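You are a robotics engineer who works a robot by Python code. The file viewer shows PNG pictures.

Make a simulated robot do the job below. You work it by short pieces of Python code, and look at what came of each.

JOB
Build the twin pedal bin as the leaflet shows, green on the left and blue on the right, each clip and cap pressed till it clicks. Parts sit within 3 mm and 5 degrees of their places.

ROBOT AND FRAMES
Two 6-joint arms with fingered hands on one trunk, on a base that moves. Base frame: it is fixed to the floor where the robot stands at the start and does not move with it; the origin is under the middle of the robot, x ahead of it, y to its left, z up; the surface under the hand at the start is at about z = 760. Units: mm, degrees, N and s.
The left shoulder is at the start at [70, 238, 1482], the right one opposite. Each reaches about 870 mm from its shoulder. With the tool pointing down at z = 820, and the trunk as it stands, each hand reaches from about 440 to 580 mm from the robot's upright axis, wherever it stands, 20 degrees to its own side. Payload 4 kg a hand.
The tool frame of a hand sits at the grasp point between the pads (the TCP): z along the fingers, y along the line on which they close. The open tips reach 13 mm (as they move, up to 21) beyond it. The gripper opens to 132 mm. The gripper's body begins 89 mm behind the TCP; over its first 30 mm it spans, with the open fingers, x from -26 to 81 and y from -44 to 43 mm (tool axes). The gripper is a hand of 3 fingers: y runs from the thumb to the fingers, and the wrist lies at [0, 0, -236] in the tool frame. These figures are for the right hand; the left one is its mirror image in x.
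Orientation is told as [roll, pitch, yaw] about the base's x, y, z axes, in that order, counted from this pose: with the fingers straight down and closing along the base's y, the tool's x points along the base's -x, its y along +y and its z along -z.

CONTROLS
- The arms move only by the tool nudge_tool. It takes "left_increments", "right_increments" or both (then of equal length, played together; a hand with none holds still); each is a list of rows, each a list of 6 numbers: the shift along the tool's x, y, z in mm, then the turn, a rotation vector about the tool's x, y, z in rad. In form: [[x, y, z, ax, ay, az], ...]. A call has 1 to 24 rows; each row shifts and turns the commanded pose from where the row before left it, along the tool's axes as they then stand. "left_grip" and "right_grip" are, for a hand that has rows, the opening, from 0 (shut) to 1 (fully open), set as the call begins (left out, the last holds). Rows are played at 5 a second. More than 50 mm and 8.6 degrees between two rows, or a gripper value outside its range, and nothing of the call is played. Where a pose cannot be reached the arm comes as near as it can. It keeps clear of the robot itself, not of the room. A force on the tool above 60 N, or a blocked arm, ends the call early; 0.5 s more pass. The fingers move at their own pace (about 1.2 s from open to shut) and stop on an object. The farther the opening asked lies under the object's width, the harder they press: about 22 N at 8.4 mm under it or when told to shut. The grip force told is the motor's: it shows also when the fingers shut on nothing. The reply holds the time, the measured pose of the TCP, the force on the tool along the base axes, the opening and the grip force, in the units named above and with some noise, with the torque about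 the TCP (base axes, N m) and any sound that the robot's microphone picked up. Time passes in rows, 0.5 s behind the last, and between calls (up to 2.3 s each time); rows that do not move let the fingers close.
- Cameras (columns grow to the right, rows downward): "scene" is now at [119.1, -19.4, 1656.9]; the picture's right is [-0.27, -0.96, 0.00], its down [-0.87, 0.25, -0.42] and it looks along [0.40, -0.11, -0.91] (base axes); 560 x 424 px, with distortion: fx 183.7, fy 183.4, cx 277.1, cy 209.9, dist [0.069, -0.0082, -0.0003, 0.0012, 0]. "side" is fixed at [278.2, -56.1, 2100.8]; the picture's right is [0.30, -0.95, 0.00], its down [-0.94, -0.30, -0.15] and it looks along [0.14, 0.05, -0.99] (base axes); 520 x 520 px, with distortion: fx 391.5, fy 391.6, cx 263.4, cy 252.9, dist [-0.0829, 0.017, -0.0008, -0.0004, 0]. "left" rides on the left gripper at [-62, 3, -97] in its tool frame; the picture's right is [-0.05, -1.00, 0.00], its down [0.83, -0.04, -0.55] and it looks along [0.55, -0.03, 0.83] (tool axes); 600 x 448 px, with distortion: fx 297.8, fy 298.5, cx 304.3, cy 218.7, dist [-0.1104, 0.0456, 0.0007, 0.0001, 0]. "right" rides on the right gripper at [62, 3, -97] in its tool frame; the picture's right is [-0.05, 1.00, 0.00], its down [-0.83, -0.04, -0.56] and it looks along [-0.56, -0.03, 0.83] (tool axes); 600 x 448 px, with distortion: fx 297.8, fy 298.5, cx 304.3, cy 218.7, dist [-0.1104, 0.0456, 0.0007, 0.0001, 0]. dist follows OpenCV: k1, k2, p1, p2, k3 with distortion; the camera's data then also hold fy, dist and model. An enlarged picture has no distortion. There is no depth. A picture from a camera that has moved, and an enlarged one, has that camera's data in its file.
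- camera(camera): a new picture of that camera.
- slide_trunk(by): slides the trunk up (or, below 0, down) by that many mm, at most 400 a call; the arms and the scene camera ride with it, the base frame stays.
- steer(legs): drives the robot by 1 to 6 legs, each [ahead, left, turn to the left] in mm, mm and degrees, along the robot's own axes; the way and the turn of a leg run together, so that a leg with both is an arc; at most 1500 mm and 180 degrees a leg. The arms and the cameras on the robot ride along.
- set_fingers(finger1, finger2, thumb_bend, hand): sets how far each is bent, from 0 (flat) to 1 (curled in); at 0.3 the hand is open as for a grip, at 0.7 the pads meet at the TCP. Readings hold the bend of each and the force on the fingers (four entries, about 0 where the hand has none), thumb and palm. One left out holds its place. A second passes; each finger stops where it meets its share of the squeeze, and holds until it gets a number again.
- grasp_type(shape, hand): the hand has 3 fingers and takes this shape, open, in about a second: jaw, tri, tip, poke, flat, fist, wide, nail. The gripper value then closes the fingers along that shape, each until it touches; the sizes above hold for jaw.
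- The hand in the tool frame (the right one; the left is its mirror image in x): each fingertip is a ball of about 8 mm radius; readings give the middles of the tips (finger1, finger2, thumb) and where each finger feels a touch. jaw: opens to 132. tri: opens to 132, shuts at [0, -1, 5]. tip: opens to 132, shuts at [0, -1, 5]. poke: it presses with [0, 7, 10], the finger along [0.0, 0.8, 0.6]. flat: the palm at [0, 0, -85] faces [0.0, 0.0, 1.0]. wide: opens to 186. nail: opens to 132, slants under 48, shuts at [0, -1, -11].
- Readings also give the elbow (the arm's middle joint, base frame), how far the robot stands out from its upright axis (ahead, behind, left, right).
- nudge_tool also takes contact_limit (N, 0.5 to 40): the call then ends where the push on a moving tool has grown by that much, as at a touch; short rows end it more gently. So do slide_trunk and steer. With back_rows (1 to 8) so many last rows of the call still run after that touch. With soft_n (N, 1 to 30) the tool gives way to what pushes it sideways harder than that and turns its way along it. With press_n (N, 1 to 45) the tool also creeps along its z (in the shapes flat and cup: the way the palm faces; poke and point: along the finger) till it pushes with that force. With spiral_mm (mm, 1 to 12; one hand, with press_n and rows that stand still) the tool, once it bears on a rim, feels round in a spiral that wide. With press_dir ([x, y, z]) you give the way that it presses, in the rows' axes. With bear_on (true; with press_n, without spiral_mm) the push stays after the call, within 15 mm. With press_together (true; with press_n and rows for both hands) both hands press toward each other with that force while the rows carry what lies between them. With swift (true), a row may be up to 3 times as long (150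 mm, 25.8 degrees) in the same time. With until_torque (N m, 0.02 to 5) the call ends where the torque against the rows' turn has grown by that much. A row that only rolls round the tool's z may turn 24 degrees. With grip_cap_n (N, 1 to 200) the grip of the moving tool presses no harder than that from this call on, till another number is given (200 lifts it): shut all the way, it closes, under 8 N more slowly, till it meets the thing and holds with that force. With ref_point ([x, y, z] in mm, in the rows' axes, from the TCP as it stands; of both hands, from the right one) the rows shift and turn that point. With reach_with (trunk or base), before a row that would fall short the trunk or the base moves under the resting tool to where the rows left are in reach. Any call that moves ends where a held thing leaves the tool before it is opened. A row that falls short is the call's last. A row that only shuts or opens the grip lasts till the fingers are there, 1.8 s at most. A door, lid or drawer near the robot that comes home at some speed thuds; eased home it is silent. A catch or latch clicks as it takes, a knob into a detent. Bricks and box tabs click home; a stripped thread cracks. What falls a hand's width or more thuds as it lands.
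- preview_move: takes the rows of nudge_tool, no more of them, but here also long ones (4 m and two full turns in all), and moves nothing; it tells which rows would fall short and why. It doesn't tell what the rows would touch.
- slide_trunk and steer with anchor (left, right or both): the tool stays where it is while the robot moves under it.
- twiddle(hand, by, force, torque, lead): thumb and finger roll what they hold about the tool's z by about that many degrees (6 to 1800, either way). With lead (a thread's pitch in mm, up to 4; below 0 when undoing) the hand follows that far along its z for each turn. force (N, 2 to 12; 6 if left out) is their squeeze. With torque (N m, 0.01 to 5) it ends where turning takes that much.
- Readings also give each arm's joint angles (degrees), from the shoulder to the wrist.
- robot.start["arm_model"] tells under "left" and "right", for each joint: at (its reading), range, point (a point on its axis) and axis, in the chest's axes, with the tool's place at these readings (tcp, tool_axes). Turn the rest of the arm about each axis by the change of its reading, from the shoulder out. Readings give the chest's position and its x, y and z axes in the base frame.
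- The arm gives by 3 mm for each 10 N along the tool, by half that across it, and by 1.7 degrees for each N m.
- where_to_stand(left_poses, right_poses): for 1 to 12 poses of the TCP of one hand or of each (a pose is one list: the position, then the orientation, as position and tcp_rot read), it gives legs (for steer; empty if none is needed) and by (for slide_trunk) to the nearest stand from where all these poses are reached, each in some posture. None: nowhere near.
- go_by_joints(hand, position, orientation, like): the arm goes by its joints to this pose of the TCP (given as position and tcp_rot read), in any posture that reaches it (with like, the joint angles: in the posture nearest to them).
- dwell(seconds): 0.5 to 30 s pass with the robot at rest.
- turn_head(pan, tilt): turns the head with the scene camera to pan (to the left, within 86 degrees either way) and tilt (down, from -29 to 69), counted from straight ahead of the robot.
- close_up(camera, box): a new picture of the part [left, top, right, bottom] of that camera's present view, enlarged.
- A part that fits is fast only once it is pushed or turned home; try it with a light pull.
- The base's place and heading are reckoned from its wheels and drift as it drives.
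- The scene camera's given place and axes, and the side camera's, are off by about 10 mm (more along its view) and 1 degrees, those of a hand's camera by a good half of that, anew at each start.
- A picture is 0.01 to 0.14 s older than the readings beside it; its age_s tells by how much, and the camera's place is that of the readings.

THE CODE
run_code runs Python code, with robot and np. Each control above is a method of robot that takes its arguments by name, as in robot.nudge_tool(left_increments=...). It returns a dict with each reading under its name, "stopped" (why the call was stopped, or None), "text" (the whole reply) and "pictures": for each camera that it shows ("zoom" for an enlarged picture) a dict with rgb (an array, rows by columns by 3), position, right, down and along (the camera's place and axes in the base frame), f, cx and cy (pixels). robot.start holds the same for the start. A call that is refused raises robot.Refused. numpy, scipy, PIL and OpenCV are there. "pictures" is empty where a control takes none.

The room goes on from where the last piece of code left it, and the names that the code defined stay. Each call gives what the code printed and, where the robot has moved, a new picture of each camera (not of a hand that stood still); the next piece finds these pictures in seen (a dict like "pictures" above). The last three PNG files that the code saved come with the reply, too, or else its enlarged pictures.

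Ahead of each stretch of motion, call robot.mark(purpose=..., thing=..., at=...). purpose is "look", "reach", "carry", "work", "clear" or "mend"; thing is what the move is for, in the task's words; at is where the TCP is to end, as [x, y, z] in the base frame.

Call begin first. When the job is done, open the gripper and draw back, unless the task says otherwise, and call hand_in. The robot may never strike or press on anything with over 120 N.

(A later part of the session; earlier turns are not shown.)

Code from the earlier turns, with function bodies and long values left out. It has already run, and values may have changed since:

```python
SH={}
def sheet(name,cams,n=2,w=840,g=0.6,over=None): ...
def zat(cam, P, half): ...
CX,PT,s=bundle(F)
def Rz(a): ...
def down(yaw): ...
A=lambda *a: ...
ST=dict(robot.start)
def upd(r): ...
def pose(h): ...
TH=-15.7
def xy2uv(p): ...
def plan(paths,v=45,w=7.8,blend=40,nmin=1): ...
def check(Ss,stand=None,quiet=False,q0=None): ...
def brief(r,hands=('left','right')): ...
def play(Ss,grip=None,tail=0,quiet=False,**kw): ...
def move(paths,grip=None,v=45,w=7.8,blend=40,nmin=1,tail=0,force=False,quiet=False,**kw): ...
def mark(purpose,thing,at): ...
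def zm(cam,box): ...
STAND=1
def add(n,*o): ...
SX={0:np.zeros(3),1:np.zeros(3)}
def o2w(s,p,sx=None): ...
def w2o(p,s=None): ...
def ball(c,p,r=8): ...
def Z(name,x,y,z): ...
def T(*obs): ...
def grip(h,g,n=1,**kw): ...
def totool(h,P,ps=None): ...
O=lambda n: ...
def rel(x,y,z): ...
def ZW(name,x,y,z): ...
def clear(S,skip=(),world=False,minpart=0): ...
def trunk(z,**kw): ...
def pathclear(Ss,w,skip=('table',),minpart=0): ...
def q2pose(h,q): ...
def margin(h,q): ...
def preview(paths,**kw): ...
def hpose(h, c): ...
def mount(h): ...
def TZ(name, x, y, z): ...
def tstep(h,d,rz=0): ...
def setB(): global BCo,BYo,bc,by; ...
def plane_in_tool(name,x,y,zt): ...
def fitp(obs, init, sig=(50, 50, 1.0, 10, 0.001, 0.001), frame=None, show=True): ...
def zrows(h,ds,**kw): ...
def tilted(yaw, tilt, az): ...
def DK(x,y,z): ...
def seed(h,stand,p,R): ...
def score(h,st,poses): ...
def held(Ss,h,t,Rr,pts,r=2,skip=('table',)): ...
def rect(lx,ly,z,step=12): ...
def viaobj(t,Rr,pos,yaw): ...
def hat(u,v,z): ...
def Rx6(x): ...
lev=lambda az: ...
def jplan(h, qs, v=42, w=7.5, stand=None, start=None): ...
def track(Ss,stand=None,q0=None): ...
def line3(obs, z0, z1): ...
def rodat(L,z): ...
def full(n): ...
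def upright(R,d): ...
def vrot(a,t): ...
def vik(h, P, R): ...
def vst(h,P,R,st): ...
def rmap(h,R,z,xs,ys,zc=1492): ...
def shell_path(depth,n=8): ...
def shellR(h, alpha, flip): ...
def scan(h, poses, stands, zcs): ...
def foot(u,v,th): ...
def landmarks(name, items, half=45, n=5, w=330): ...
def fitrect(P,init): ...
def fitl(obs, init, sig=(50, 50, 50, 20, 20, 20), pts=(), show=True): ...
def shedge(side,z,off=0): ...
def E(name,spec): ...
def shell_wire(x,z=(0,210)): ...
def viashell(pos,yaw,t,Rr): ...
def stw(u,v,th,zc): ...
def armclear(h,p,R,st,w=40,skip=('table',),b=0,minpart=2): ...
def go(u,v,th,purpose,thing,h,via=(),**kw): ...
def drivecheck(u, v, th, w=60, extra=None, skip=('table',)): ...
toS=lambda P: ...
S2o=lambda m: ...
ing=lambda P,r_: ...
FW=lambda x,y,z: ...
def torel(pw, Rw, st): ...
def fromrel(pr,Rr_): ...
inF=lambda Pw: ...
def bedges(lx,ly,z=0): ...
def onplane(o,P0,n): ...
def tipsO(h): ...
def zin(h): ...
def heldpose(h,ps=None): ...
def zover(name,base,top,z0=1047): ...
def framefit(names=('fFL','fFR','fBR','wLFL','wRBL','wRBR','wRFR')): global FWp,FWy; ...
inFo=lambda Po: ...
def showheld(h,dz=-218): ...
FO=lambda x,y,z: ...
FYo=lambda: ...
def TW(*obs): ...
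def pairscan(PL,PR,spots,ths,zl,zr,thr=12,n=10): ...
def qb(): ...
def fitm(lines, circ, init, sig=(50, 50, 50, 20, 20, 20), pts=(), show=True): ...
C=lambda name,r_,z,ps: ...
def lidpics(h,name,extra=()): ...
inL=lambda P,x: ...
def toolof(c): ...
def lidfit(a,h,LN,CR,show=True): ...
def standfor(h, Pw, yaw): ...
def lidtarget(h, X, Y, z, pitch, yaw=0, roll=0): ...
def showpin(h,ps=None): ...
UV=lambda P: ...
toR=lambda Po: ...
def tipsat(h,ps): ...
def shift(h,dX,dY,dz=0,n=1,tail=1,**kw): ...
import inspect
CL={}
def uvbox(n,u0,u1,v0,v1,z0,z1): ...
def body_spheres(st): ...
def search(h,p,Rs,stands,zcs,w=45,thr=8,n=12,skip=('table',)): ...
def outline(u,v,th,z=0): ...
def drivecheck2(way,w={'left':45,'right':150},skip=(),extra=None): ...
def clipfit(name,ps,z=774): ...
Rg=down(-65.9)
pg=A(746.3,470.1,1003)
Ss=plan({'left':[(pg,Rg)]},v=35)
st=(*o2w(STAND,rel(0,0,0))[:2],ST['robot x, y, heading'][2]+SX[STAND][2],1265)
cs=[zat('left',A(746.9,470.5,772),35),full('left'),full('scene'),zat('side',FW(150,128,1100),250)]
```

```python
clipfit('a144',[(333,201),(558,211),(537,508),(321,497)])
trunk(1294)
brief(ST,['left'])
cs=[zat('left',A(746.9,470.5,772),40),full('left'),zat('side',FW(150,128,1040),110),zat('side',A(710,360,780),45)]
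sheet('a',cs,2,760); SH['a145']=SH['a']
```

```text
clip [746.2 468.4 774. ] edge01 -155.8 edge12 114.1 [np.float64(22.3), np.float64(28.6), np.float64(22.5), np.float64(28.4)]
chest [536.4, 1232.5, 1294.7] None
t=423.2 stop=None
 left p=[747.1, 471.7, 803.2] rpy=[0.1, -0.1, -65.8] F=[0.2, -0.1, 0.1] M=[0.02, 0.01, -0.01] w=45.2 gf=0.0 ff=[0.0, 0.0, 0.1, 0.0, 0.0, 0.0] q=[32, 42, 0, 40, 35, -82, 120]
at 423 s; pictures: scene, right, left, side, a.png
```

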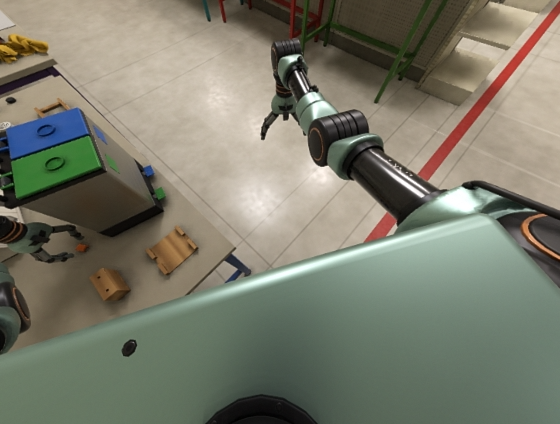

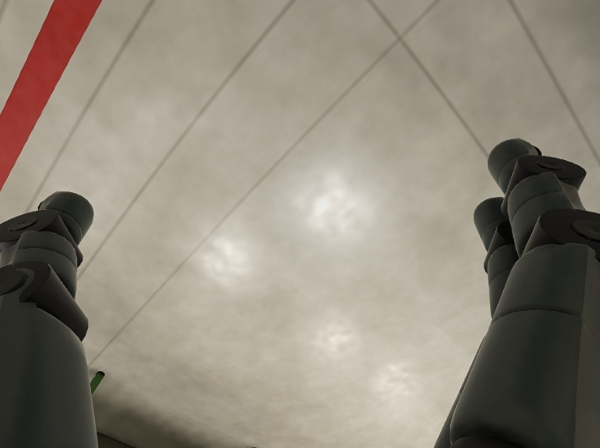

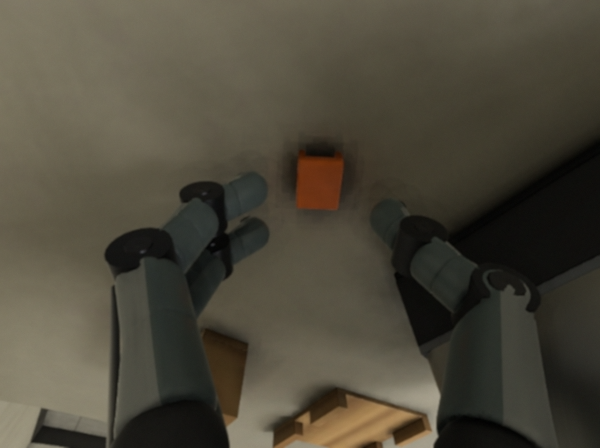

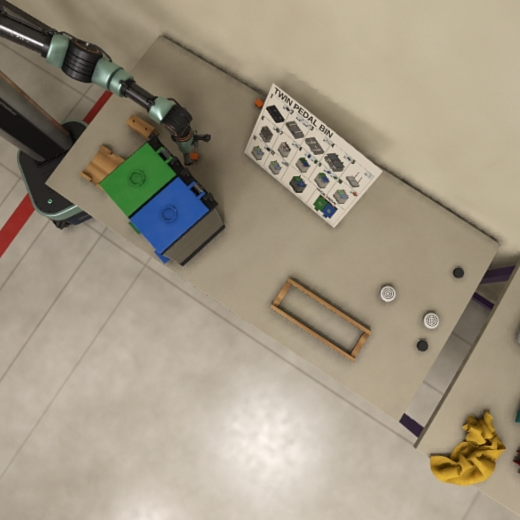

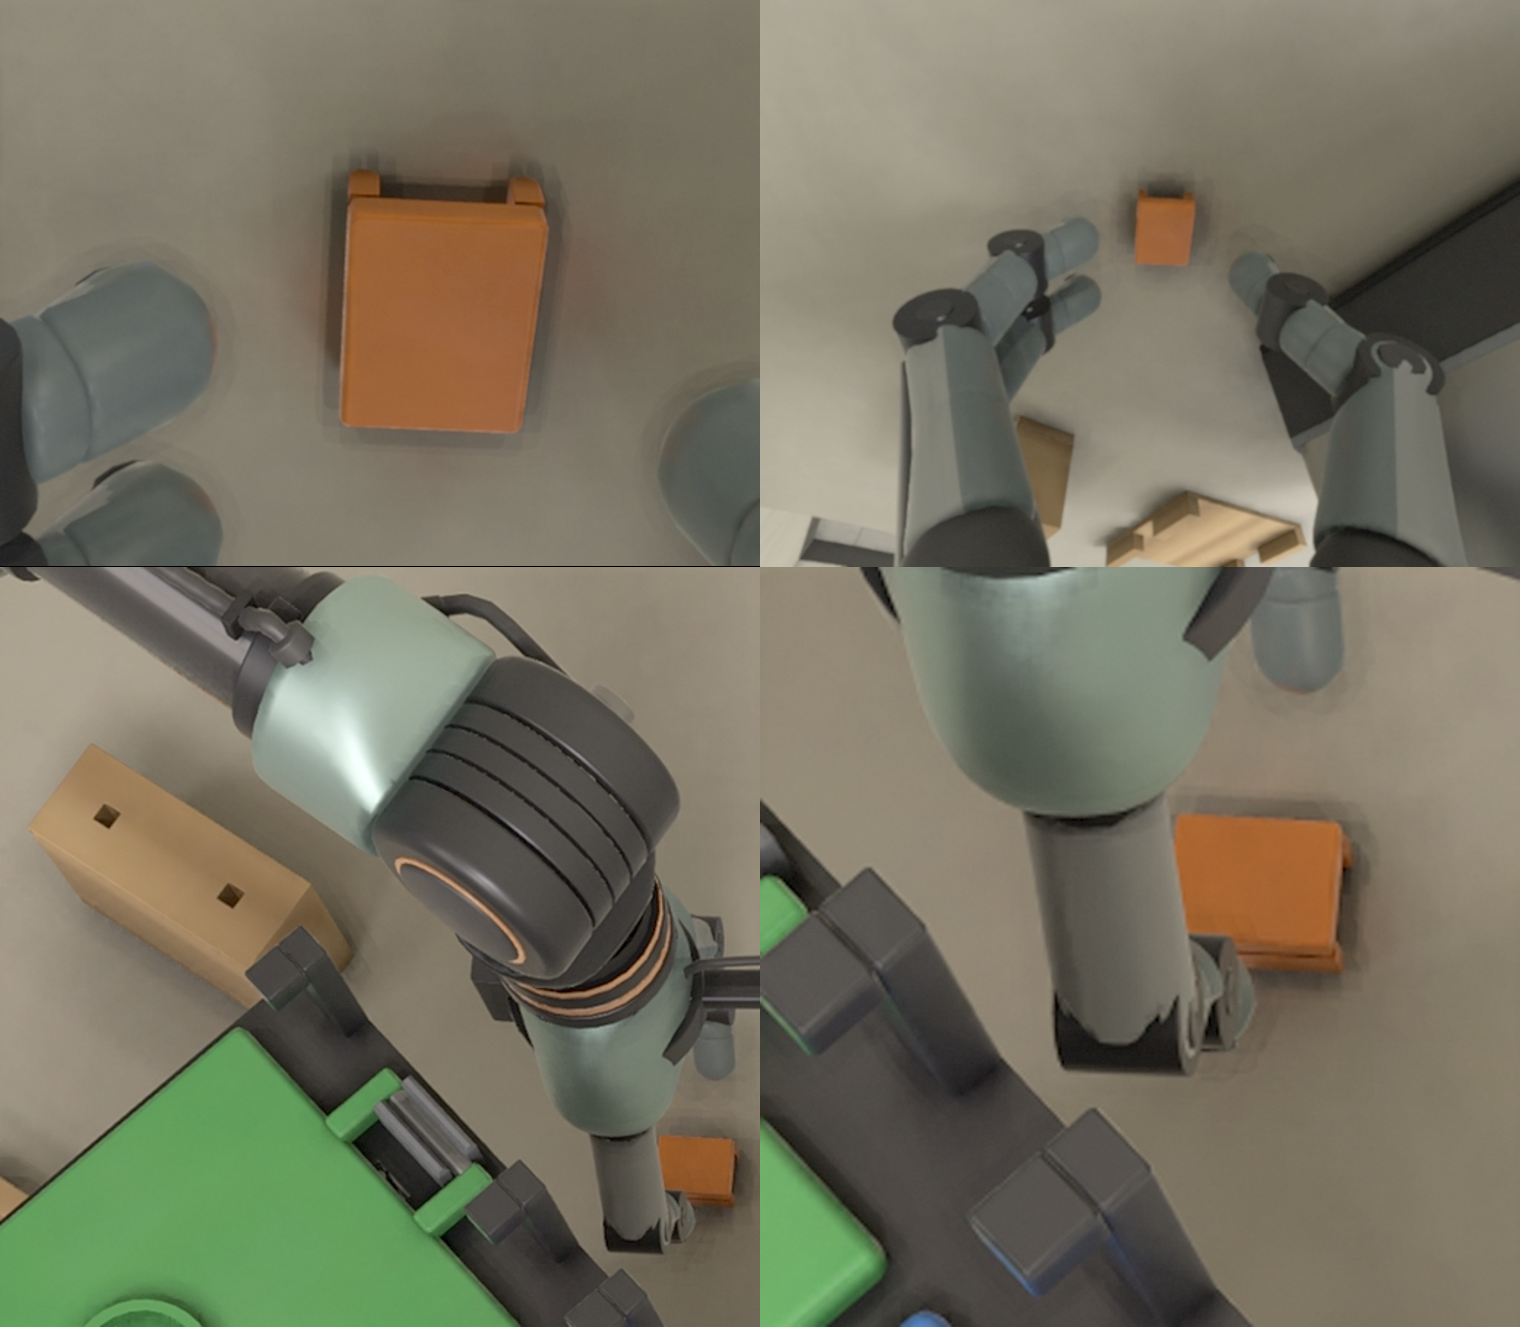

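```python
c,a1,a2=clipfit('a145',[(346,213),(548,221),(522,434),(341,427)])
obs=[[('a143',261,150),('a144',333,201),('a145',346,213)],[('a143',490,165),('a144',558,211),('a145',548,221)],[('a143',464,476),('a144',537,508),('a145',522,434)],[('a143',243,461),('a144',321,497),('a145',341,427)]]
for o in obs: print(T(*o))
p,R=pose('left'); print('in tool',R.T@(c-p))
ax=Rz(a2-180)@A(1,0,0); E0=c+ax*14.2
Rc=Rz(a2-180)
for nm,(x,y) in dict(plate_low=(440,200),legL_bot=(365,170),legR_bot=(524,178),legL_in=(380,185),legR_in=(509,190),legL_out=(349,185),legR_out=(543,195)).items():
    q=onplane(('a145',x,y),E0,ax); print(nm,np.round(Rc.T@(q-c),1))
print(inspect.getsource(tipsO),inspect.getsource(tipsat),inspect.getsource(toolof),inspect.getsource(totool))
print(ST['left_fingertips'])
```

```text
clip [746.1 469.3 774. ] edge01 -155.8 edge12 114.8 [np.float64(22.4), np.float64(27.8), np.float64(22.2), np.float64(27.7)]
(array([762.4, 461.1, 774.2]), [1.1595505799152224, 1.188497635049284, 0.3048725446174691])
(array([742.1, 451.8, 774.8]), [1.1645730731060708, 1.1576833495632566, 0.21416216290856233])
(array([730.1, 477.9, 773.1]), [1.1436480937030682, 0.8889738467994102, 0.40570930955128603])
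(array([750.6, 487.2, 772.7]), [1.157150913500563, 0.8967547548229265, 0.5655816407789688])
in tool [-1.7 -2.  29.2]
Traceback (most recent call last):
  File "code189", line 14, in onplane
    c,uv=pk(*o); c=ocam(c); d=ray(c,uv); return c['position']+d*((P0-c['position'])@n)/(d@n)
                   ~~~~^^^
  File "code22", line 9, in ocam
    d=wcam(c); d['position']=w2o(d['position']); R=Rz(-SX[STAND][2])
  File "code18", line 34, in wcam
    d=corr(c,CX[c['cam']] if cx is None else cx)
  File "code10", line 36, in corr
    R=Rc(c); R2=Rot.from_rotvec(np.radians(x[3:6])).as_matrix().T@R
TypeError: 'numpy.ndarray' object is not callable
at 423 s; pictures: none, as the robot has not moved
```

```python
import linecache,re
src10=''.join(linecache.getlines('code10'))
m=re.search(r'^(def Rc\(.*|Rc\s*=.*)$',src10,re.M); print(m.group(0) if m else src10[:1500])
names=set()
for i in range(1,260):
    s_=''.join(linecache.getlines('code%d'%i)); names|={(n,i) for n in re.findall(r'^def (\w+)\(',s_,re.M)}|{(n,i) for n in re.findall(r'^(\w+)\s*=\s*lambda',s_,re.M)}
print([(n,i) for n,i in names if not callable(globals().get(n))])
print(sorted({n for n,i in names}))
```

```text
from scipy.optimize import least_squares
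F={
'baseBL':[('a0',383,78),('a0',1005,42)],
'baseFL':[('a0',70,353),('a0',953,419)],
'baseBR':[('a0',767,497),('a0',1606,379)],
'baseBRb':[('a0',784,515),('a0',1613,333)],
'padLFL':[('a0',421,243),('a0',1181,181)],
'padLFR':[('a0',459,282),('a0',1241,211)],
'baseFR':[('b1',989,446),('b1',52,588)],
'notchLL':[('a0',146,436),('a0',1067,468)],
'gpFL':[('a0',114,1440),('a0',1059,1438)],'gpFR':[('a0',231,1518),('a0',1171,1437)],
'gpBL':[('a0',161,1375),('a0',1083,1375)],'gpBR':[('a0',277,1453),('a0',1190,1374)],
'bpFL':[('a0',282,1553),('a0',1215,1436)],
'glevBL':[('a0',509,997),('a0',1250,1031)],'blevBL':[('a0',677,1105),('a0',1389,1029)],
'gaxR':[('a0',366,1331),('a0',1230,1270)],'baxR':[('a0',536,1443),('a0',1379,1268)],
'rodL':[('b0',314,209),('b0',1048,216)],'rodR':[('b0',438,290),('b0',1154,214)],
'blkFL':[('b0',428,498),('b0',1286,428)],'blkFR':[('b0',619,622),('b0',1439,428)],'blkBR':[('b0',672,548),('b0',1452,374)],'blkFRb':[('b0',657,680),('b0',1495,465)],
'deckFL':[('b0',91,1243),('b0',931,1353)],
'guideR':[('b0',639,1167),('b0',1383,1034)],
'cap1':[('a1',320,592),('a1',1312,458),('a1',349,922)],'cap2':[('a1',542,729),('a1',74,860)],
'filt1':[('a1',682,491),('a1',137,1140)],
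'frFarL':[('a1',375,29),('a1',1087,132),('a1',493,1341)],'frFarR':[('a1',718,241),('a1',230,1303)],'frNearR':[('a1',1405,310),('a1',209,1110)],
'leafBR':[('a1',52,267),('a1',1411,1084),('a1',991,377),('b1',443,200),('b1',1520,153)],
'leafb':[('a1',25,184),(
[('Rc', 4)]
['A', 'B', 'BW', 'C', 'DK', 'Dc', 'E', 'FO', 'FW', 'FYo', 'Kc', 'O', 'R2rpy', 'Rc', 'Rx', 'Rx6', 'Ry', 'Rz', 'S2o', 'T', 'TW', 'TZ', 'Z', 'ZW', 'add', 'after_drive', 'ang', 'arm_spheres', 'armclear', 'axR', 'ball', 'baseframe', 'bedges', 'box', 'brief', 'bundle', 'check', 'chest', 'clear', 'corr', 'crops', 'dense', 'down', 'drive', 'drivecheck', 'effort', 'fitl', 'fitm', 'fitp', 'fitrect', 'fk', 'foot', 'framefit', 'fromrel', 'full', 'gam', 'go', 'grid', 'grip', 'hand_spheres', 'hat', 'hc', 'hd', 'held', 'heldpose', 'hpose', 'hs', 'ik', 'inB', 'inF', 'inFo', 'inL', 'incs', 'ing', 'interp', 'jplan', 'landmarks', 'leg_to', 'lev', 'lidfit', 'lidpics', 'lidtarget', 'line3', 'margin', 'mark', 'mount', 'move', 'new_stand', 'nrows', 'o2w', 'ocam', 'onplane', 'onz', 'ortho', 'pairscan', 'pathclear', 'pk', 'plan', 'plane_in_tool', 'play', 'pose', 'preview', 'profile', 'proj', 'q2pose', 'qb', 'ray', 'rect', 'rel', 'rm', 'rmap', 'rodat', 'rp', 'rpy2R', 'sample', 'save', 'scan', 'score', 'seed', 'setB', 'shedge', 'sheet', 'shellR', 'shell_path', 'shell_wire', 'showheld', 'showpin', 'solve', 'standfor', 'stw', 'tilted', 'tips', 'tipsO', 'toS', 'toolof', 'torel', 'totool', 'track', 'tri', 'trunk', 'tstep', 'upd', 'upright', 'uv2xy', 'viaobj', 'viashell', 'vik', 'vrot', 'vs', 'vst', 'w2o', 'wcam', 'xy2uv', 'zat', 'zbox', 'zin', 'zm', 'zoom', 'zover', 'zrows']
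at 423 s; pictures: none, as the robot has not moved
```

```python
src4=''.join(linecache.getlines('code4'))
m=re.search(r'^(def Rc\(.*(\n[ \t]+.*)*|Rc\s*=\s*lambda.*)',src4,re.M); print(m.group(0)); exec(m.group(0))
ax_=Rz(a2-180)@A(1,0,0); E0=c+ax_*14.0; Rq=Rz(a2-180)
for nm,(x,y) in dict(plate_low=(440,200),legL_bot=(365,170),legR_bot=(524,178),legL_in=(380,185),legR_in=(509,190),legL_out=(349,185),legR_out=(543,195)).items():
    q=onplane(('a145',x,y),E0,ax_); print(nm,np.round(Rq.T@(q-c),1))
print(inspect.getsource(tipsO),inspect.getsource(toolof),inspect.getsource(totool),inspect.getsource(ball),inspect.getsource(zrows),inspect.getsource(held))
print(ST['left_fingertips'])
```

```text
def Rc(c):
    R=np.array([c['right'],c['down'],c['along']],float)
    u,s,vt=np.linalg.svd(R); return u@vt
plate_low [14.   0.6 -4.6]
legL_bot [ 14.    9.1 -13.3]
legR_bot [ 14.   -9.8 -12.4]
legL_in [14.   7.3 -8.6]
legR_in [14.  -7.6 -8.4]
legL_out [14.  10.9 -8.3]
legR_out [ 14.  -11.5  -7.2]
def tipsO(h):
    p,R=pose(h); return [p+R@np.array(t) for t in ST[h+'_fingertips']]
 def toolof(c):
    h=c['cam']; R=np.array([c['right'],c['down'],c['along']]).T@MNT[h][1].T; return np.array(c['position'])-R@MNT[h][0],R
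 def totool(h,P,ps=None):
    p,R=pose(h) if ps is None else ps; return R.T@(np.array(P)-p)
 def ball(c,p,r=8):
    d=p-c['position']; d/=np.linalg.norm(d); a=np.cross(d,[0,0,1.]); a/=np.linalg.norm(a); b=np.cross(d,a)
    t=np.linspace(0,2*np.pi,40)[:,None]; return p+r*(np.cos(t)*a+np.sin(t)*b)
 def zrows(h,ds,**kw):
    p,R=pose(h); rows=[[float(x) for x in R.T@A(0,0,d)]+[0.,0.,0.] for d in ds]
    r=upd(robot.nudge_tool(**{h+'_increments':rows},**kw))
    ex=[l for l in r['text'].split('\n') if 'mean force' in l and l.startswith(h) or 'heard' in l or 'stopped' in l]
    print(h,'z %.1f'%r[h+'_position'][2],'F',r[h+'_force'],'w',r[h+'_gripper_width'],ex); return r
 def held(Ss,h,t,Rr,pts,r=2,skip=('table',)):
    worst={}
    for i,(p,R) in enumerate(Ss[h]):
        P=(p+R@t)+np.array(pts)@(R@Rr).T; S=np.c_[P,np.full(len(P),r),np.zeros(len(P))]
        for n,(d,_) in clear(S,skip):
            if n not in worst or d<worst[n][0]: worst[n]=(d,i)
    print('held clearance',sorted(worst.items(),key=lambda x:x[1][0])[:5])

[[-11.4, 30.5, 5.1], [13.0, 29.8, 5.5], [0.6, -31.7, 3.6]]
at 423 s; pictures: none, as the robot has not moved
```

```python
Rg=down(-65.6); pg=c-Rg@A(0.7,-0.7,0); pg[2]=782
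mark('reach','orange hinge clip',A(pg[0],pg[1],775.3))
r=move({'left':[(pg,Rg)]},grip={'left':36/186},nmin=3,tail=1)
cs=[zat('left',A(746.1,469.3,772),35),zat('side',A(710,360,780),35)]
sheet('a',cs,2,800); SH['a146']=SH['a']; print(pg,ST['left_fingertips'])
```

```text
t=424.1 stop=None
 left p=[745.9, 469.1, 779.9] rpy=[-0.1, 0.1, -65.7] F=[0.8, 0.6, 0.3] M=[0.0, 0.01, 0.01] w=33.1 gf=0.1 ff=[0.0, 0.1, 0.1, 0.0, 0.1, 0.1] q=[37, 40, 0, 30, 32, -77, 116]
 NOTE left joints allow a turn about the tool's z of: [280.0, -50.0]
[747. 469. 782.] [[-11.4, 24.0, 5.1], [13.1, 25.1, 5.0], [0.8, -24.2, 4.1]]
at 424 s; pictures: scene, left, side, a.png
```

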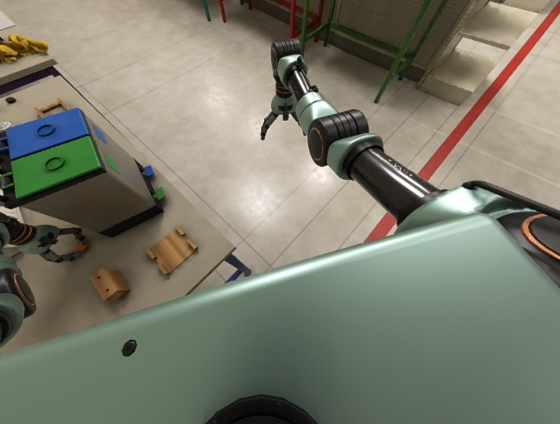

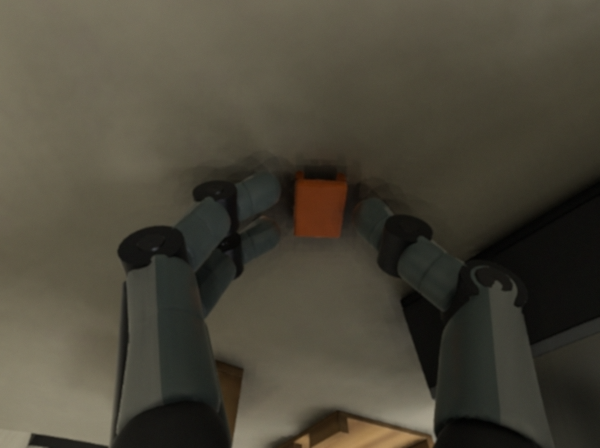

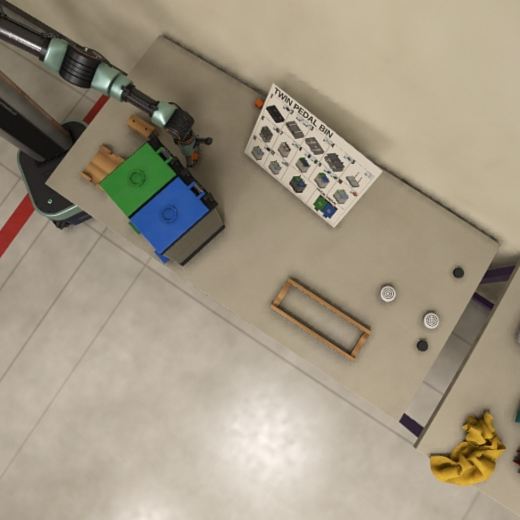

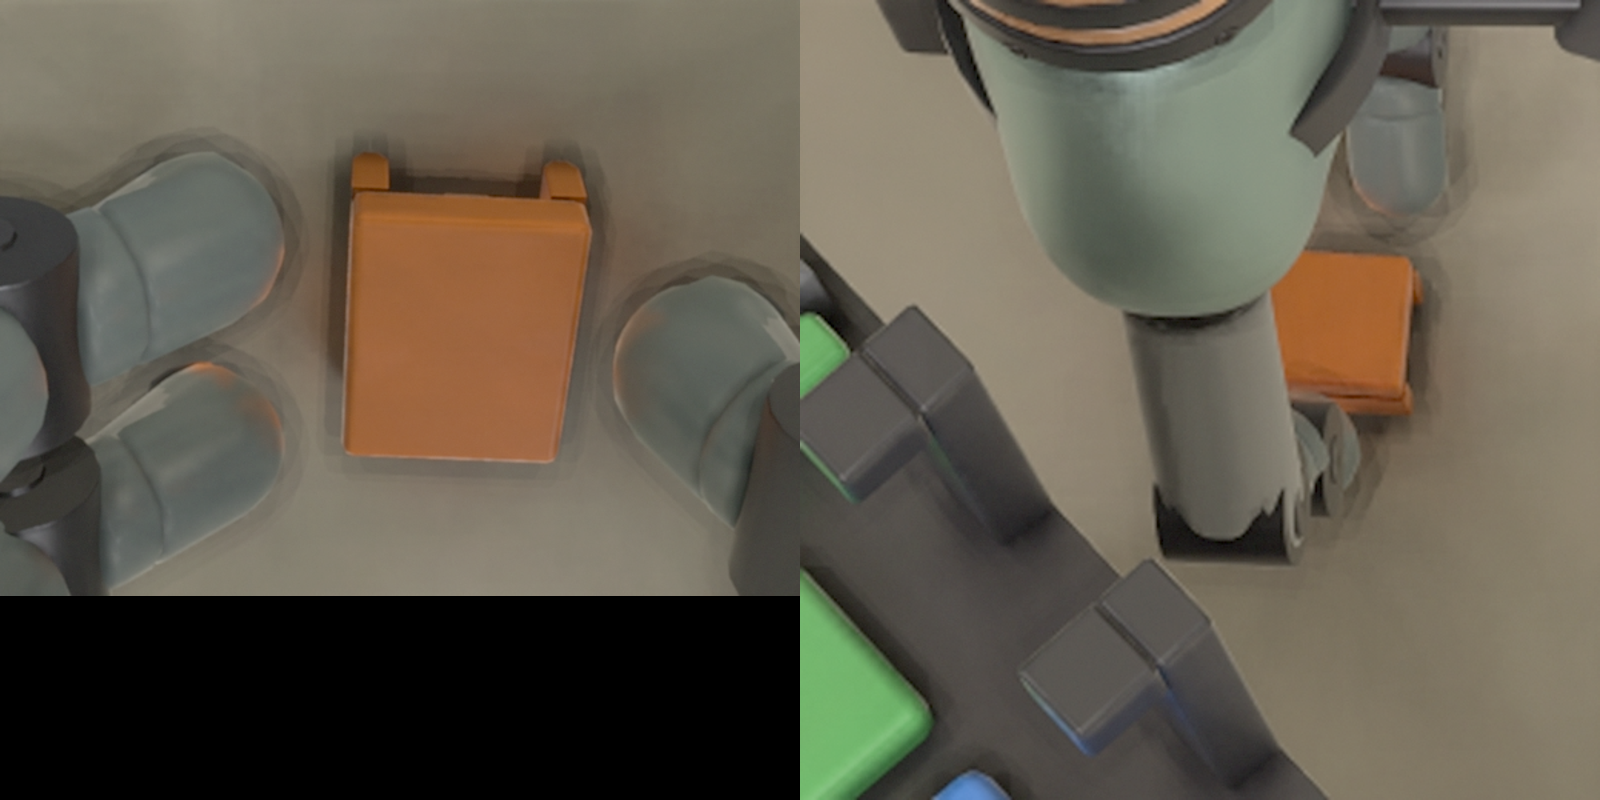

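```python
c,a1,a2=clipfit('a146',[(352,222),(592,230),(555,463),(344,455)])
cam0=SH['a146'][0][0]; ps=toolof(cam0); print('tool at picture',ps[0],'clip in tool',totool('left',c,ps))
for o,q in zip(obs,[(352,222),(592,230),(555,463),(344,455)]): print(T(o[0],o[2],('a146',*q)))
for (x,y),t in zip([(205,232),(214,436),(698,362)],ST['left_fingertips']):
    print(totool('left',Z('a146',x,y,ps[0][2]-t[2]),ps),t)
```

```text
clip [745.7 469.5 774. ] edge01 -155.7 edge12 114.0 [np.float64(22.1), np.float64(27.0), np.float64(21.7), np.float64(26.7)]
tool at picture [747.1 469.1 780.7] clip in tool [ 0.9 -1.2  6.7]
(array([762.1, 461.7, 774.1]), [0.9206945514995497, 0.41524200524273475, 0.816487410025822])
(array([742. , 452.3, 774.8]), [0.7845144621458096, 0.47435753586811175, 0.4857581594475663])
(array([729.9, 478.5, 772.5]), [0.9005006267981422, 0.5296508055609196, 0.37118504292447596])
(array([750.2, 487.8, 771.9]), [1.106785315012165, 0.4123057302323859, 0.6991282195146642])
[-11.7  23.1   5.1] [-11.4, 24.0, 5.1]
[11.1 22.8  5. ] [13.1, 25.1, 5.0]
[ -0.3 -23.8   4.1] [0.8, -24.2, 4.1]
at 424 s; pictures: none, as the robot has not moved
```

```python
r=upd(robot.nudge_tool(left_increments=[[0.3,-0.2,1.9]+[0.]*3]*3+[[0.]*6]*2,contact_limit=3)); brief(r,['left'])
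cs=[zat('left',A(746.1,469.3,772),35),zat('side',A(710,360,780),35)]
sheet('a',cs,2,800); SH['a147']=SH['a']; print(toolof(cs[0])[0],ST['left_fingertips'])
```

```text
t=425.3 stop=None
 left p=[745.6, 469.5, 777.2] rpy=[-0.1, 0.0, -65.7] F=[0.7, -0.3, -0.2] M=[0.02, 0.0, 0.05] w=35.0 gf=0.1 ff=[0.1, 0.1, 0.0, 0.0, 0.1, 0.0] q=[39, 39, 0, 27, 31, -75, 116]
 NOTE left_mean force: [0.18, -0.46, -0.13] | right_mean force: [-0.38, -0.4, 0.05] | left joints allow a turn about the tool's z of: [280.0, -50.0]
[746.6 468.1 777.4] [[-11.2, 26.1, 5.3], [11.9, 25.9, 5.1], [-0.5, -27.4, 4.3]]
at 425 s; pictures: scene, left, side, a.png
```

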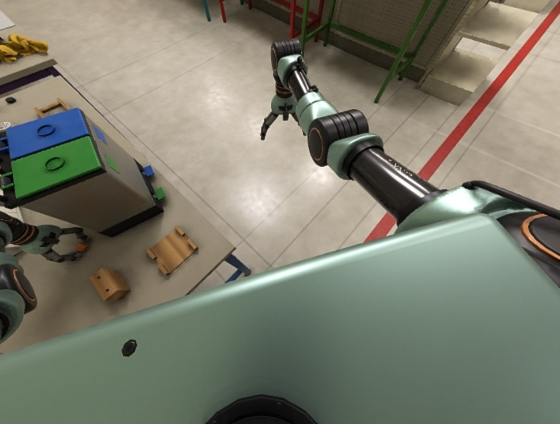

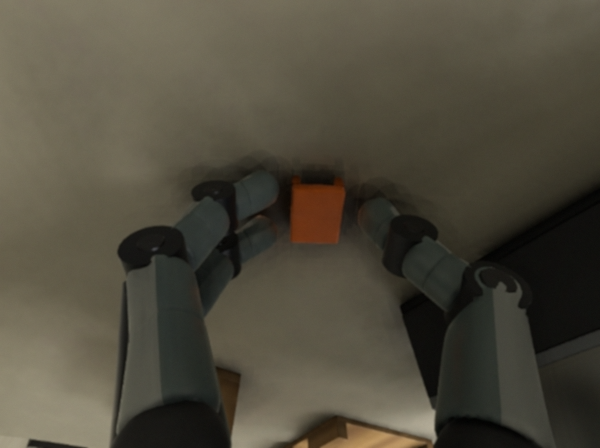

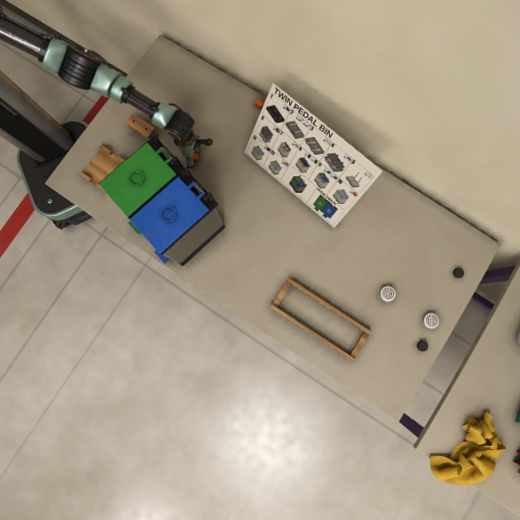

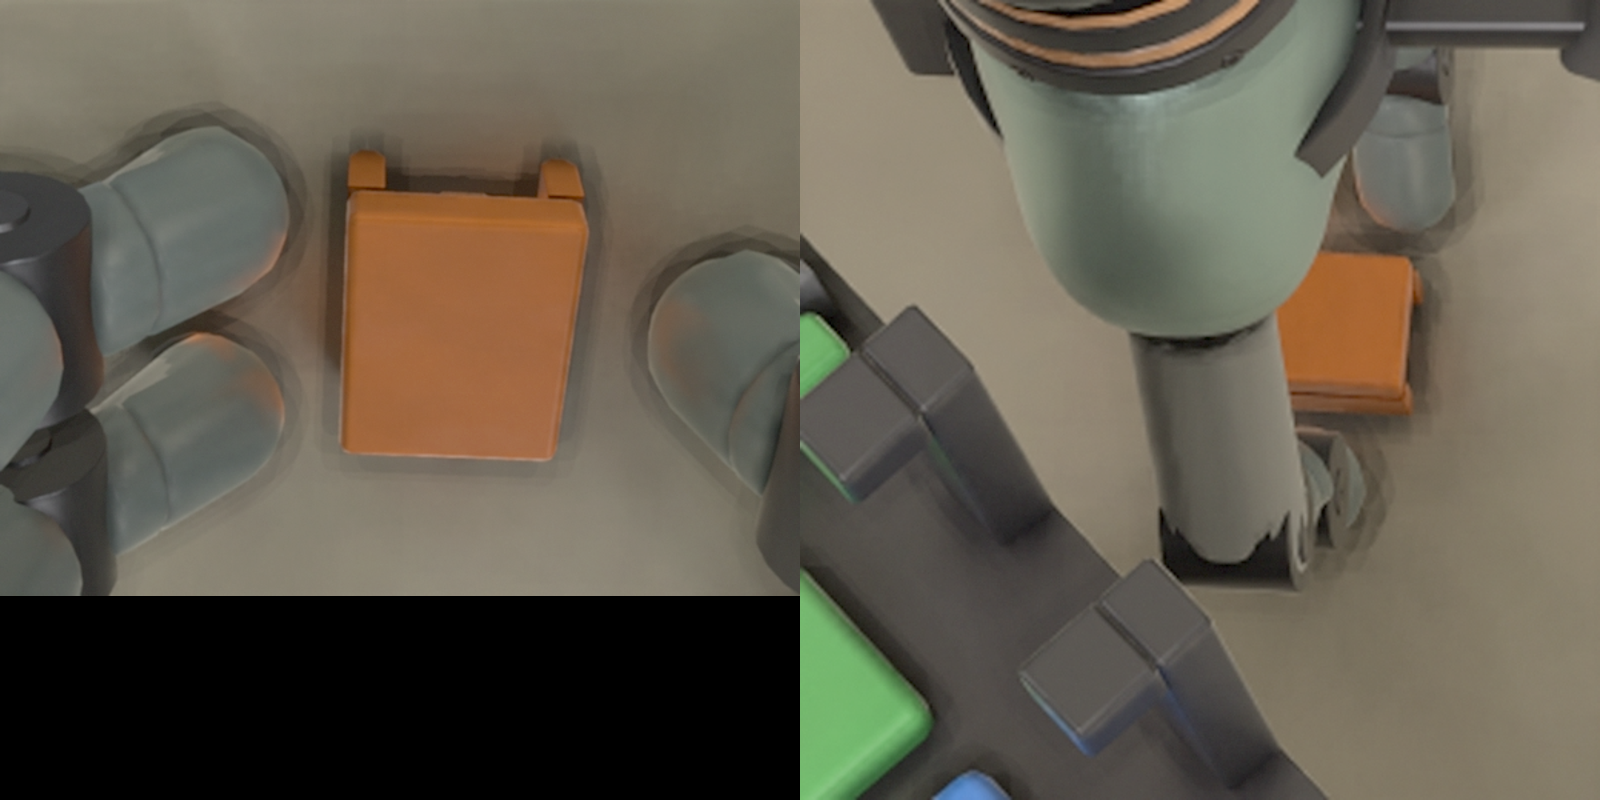

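```python
cam0=SH['a147'][0][0]; ps=toolof(cam0)
for zt in (774,772.5):
    c,a1,a2=clipfit('a147',[(348,217),(588,226),(553,461),(341,453)],zt); print('clip in tool',totool('left',c,ps))
for (x,y),t in zip([(210,205),(210,405),(727,331)],ST['left_fingertips']):
    print(totool('left',Z('a147',x,y,ps[0][2]-t[2]),ps),t)
# side camera: near finger's ball against the clip's near end
ax_=Rz(-74.6)@A(1,0,0)
print('side: ball',(ZW('a147',1405,178,772.2)-CL['oc1'][0])@ax_,'end',(ZW('a147',1408,325,773.5)-CL['oc1'][0])@ax_)
```

```text
clip [746.2 469.7 774. ] edge01 -155.9 edge12 114.0 [np.float64(22.1), np.float64(27.7), np.float64(22.0), np.float64(27.5)]
clip in tool [1.6 0.3 3.4]
clip [745.7 470.5 772.5] edge01 -155.9 edge12 114.0 [np.float64(22.4), np.float64(28.1), np.float64(22.3), np.float64(27.9)]
clip in tool [2.6 0.1 4.9]
[-11.9  24.1   5.3] [-11.2, 26.1, 5.3]
[11.  24.8  5.1] [11.9, 25.9, 5.1]
[ -0.7 -26.1   4.3] [-0.5, -27.4, 4.3]
side: ball 11.416965433084405 end 14.0683654645113
at 425 s; pictures: none, as the robot has not moved
```

```python
r=upd(robot.nudge_tool(left_increments=[[0.5,0,1.2]+[0.]*3]*2+[[0.]*6],contact_limit=3)); brief(r,['left'])
if r['stopped'] is None:
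    r=grip('left',0.0,grip_cap_n=16)
cs=[zat('left',A(746.1,469.3,772),35),zat('side',A(710,360,780),35)]
sheet('a',cs,2,800); SH['a148']=SH['a']; print(toolof(cs[0])[0])
```

```text
t=426.6 stop=stopped in row 3 (left hand): the force on the tool changed by as much as was asked; the commanded pose now lies on the row's line, as far along as the tool got
 left p=[744.7, 470.1, 773.1] rpy=[0.0, 0.0, -65.7] F=[-1.1, 0.4, 0.3] M=[-0.02, 0.01, 0.0] w=36.0 gf=0.1 ff=[0.4, 0.0, 0.0, 0.1, 0.0, 0.1] q=[39, 39, 0, 27, 31, -75, 116]
 NOTE left_touch: [[-12.5, 26.2, 14.9], -, -] | left joints allow a turn about the tool's z of: [280.0, -50.0] | stopped in row 3 (left hand): the force on the tool changed by as much as was asked; the commanded pose now lies on the row's line, as far along as the tool got
[744.3 469.4 775.1]
at 427 s; pictures: scene, side, a.png
```

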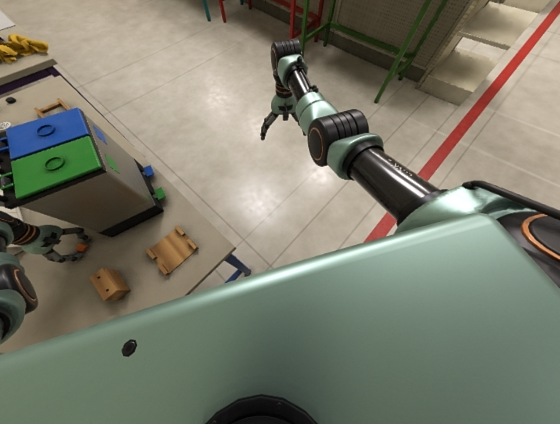

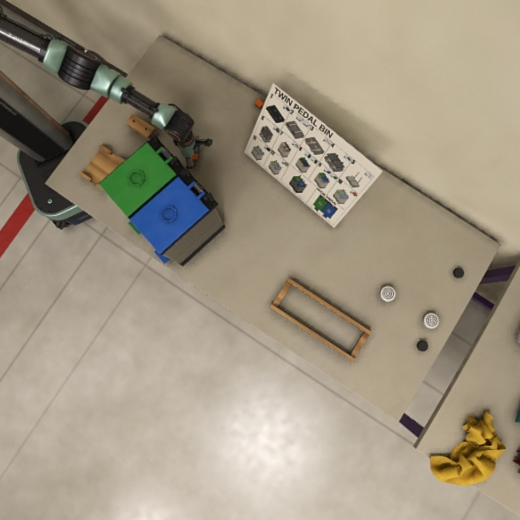

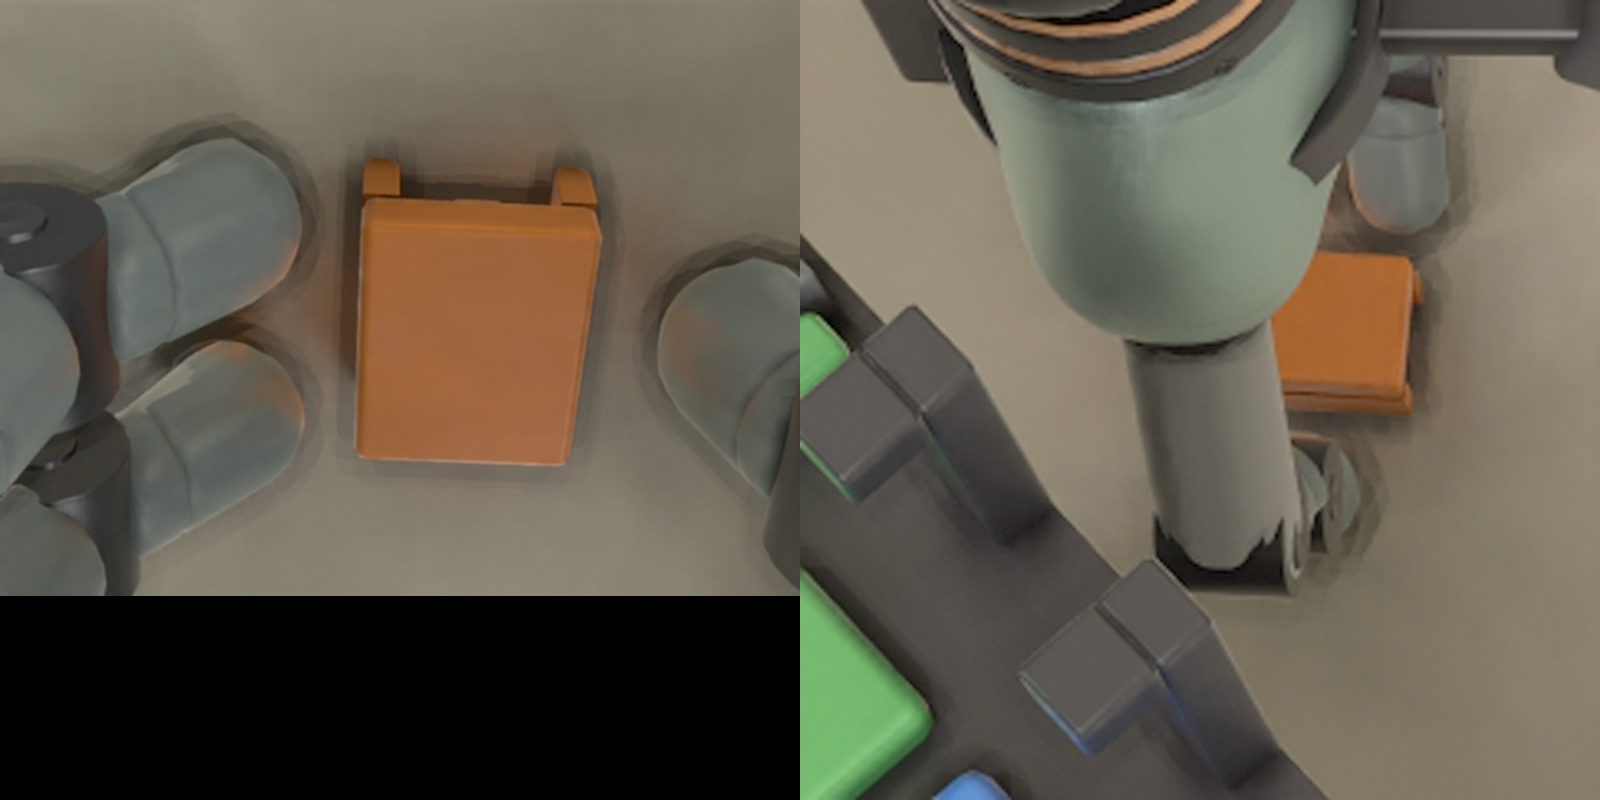

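```python
mark('reach','orange hinge clip',pose('left')[0])
r=upd(robot.nudge_tool(left_increments=[[0,0,-0.4,0,0,0]]+[[0.]*6]*3,left_grip=0.0,grip_cap_n=16)); brief(r,['left']); print(r['left_fingertips'])
cs=[zat('left',A(746.1,469.3,772),35),zat('side',A(710,360,780),35)]
sheet('a',cs,2,800); SH['a149']=SH['a']; print(toolof(cs[0])[0])
```

```text
t=428.3 stop=None
 left p=[744.9, 470.0, 772.8] rpy=[-0.1, 0.1, -65.7] F=[-0.1, 0.6, 0.1] M=[0.02, -0.05, 0.0] w=19.8 gf=15.6 ff=[6.8, 7.3, 0.1, 0.0, 14.1, 0.1] q=[39, 39, 0, 27, 31, -75, 116]
 NOTE left_mean force: [0.29, 0.16, -0.11] | left_touch: [[-11.8, 12.2, 5.0], [11.1, 11.2, 4.4], [0.4, -11.2, 3.3]] | right_mean force: [-0.11, 0.19, 0.3] | left joints allow a turn about the tool's z of: [280.0, -50.0]
[[-11.7, 17.2, 5.0], [12.9, 17.3, 5.0], [-0.3, -17.3, 3.1]]
[744.5 469.4 774.9]
at 428 s; pictures: scene, left, side, a.png
```

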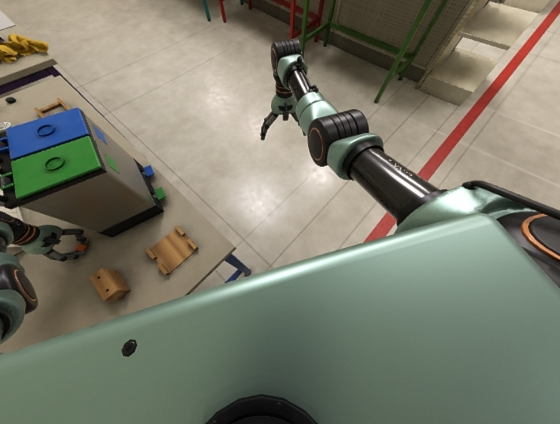

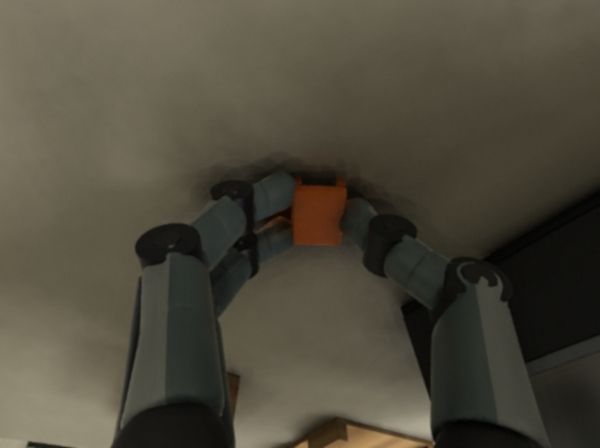

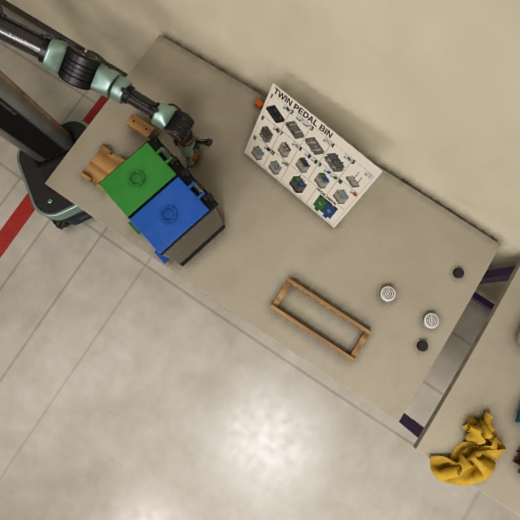

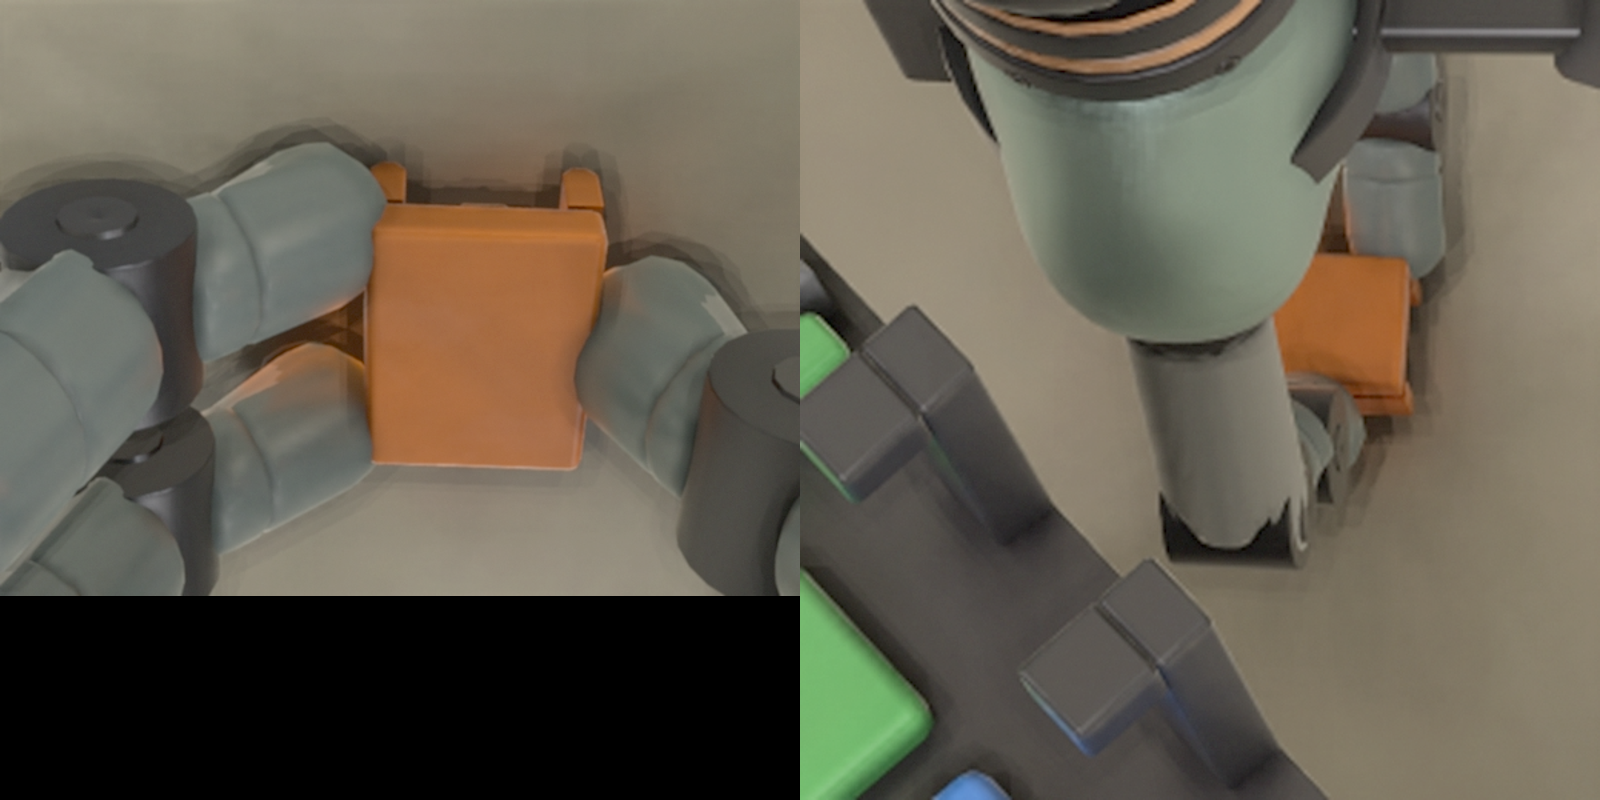

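```python
mark('carry','orange hinge clip',FO(101,69.8,1062))
trunk(1492); brief(ST,['left'])
p,R=pose('left')
cs=[zat('left',p+R@A(0,0,3),30),zat('side',o2w(STAND,p),45)]
sheet('a',cs,2,800); SH['a150']=SH['a']
```

```text
chest [537.4, 1231.0, 1491.7] None
t=431.3 stop=None
 left p=[745.3, 468.0, 972.5] rpy=[0.0, 0.1, -65.7] F=[-0.2, 0.4, 0.0] M=[0.0, 0.04, 0.0] w=19.8 gf=16.3 ff=[6.8, 7.2, 0.0, 0.1, 14.1, 0.1] q=[39, 39, 0, 26, 31, -75, 116]
 NOTE left_touch: [[-12.2, 12.0, 5.4], [11.2, 10.9, 5.1], [0.1, -10.9, 4.7]]
at 431 s; pictures: scene, right, left, side, a.png
```

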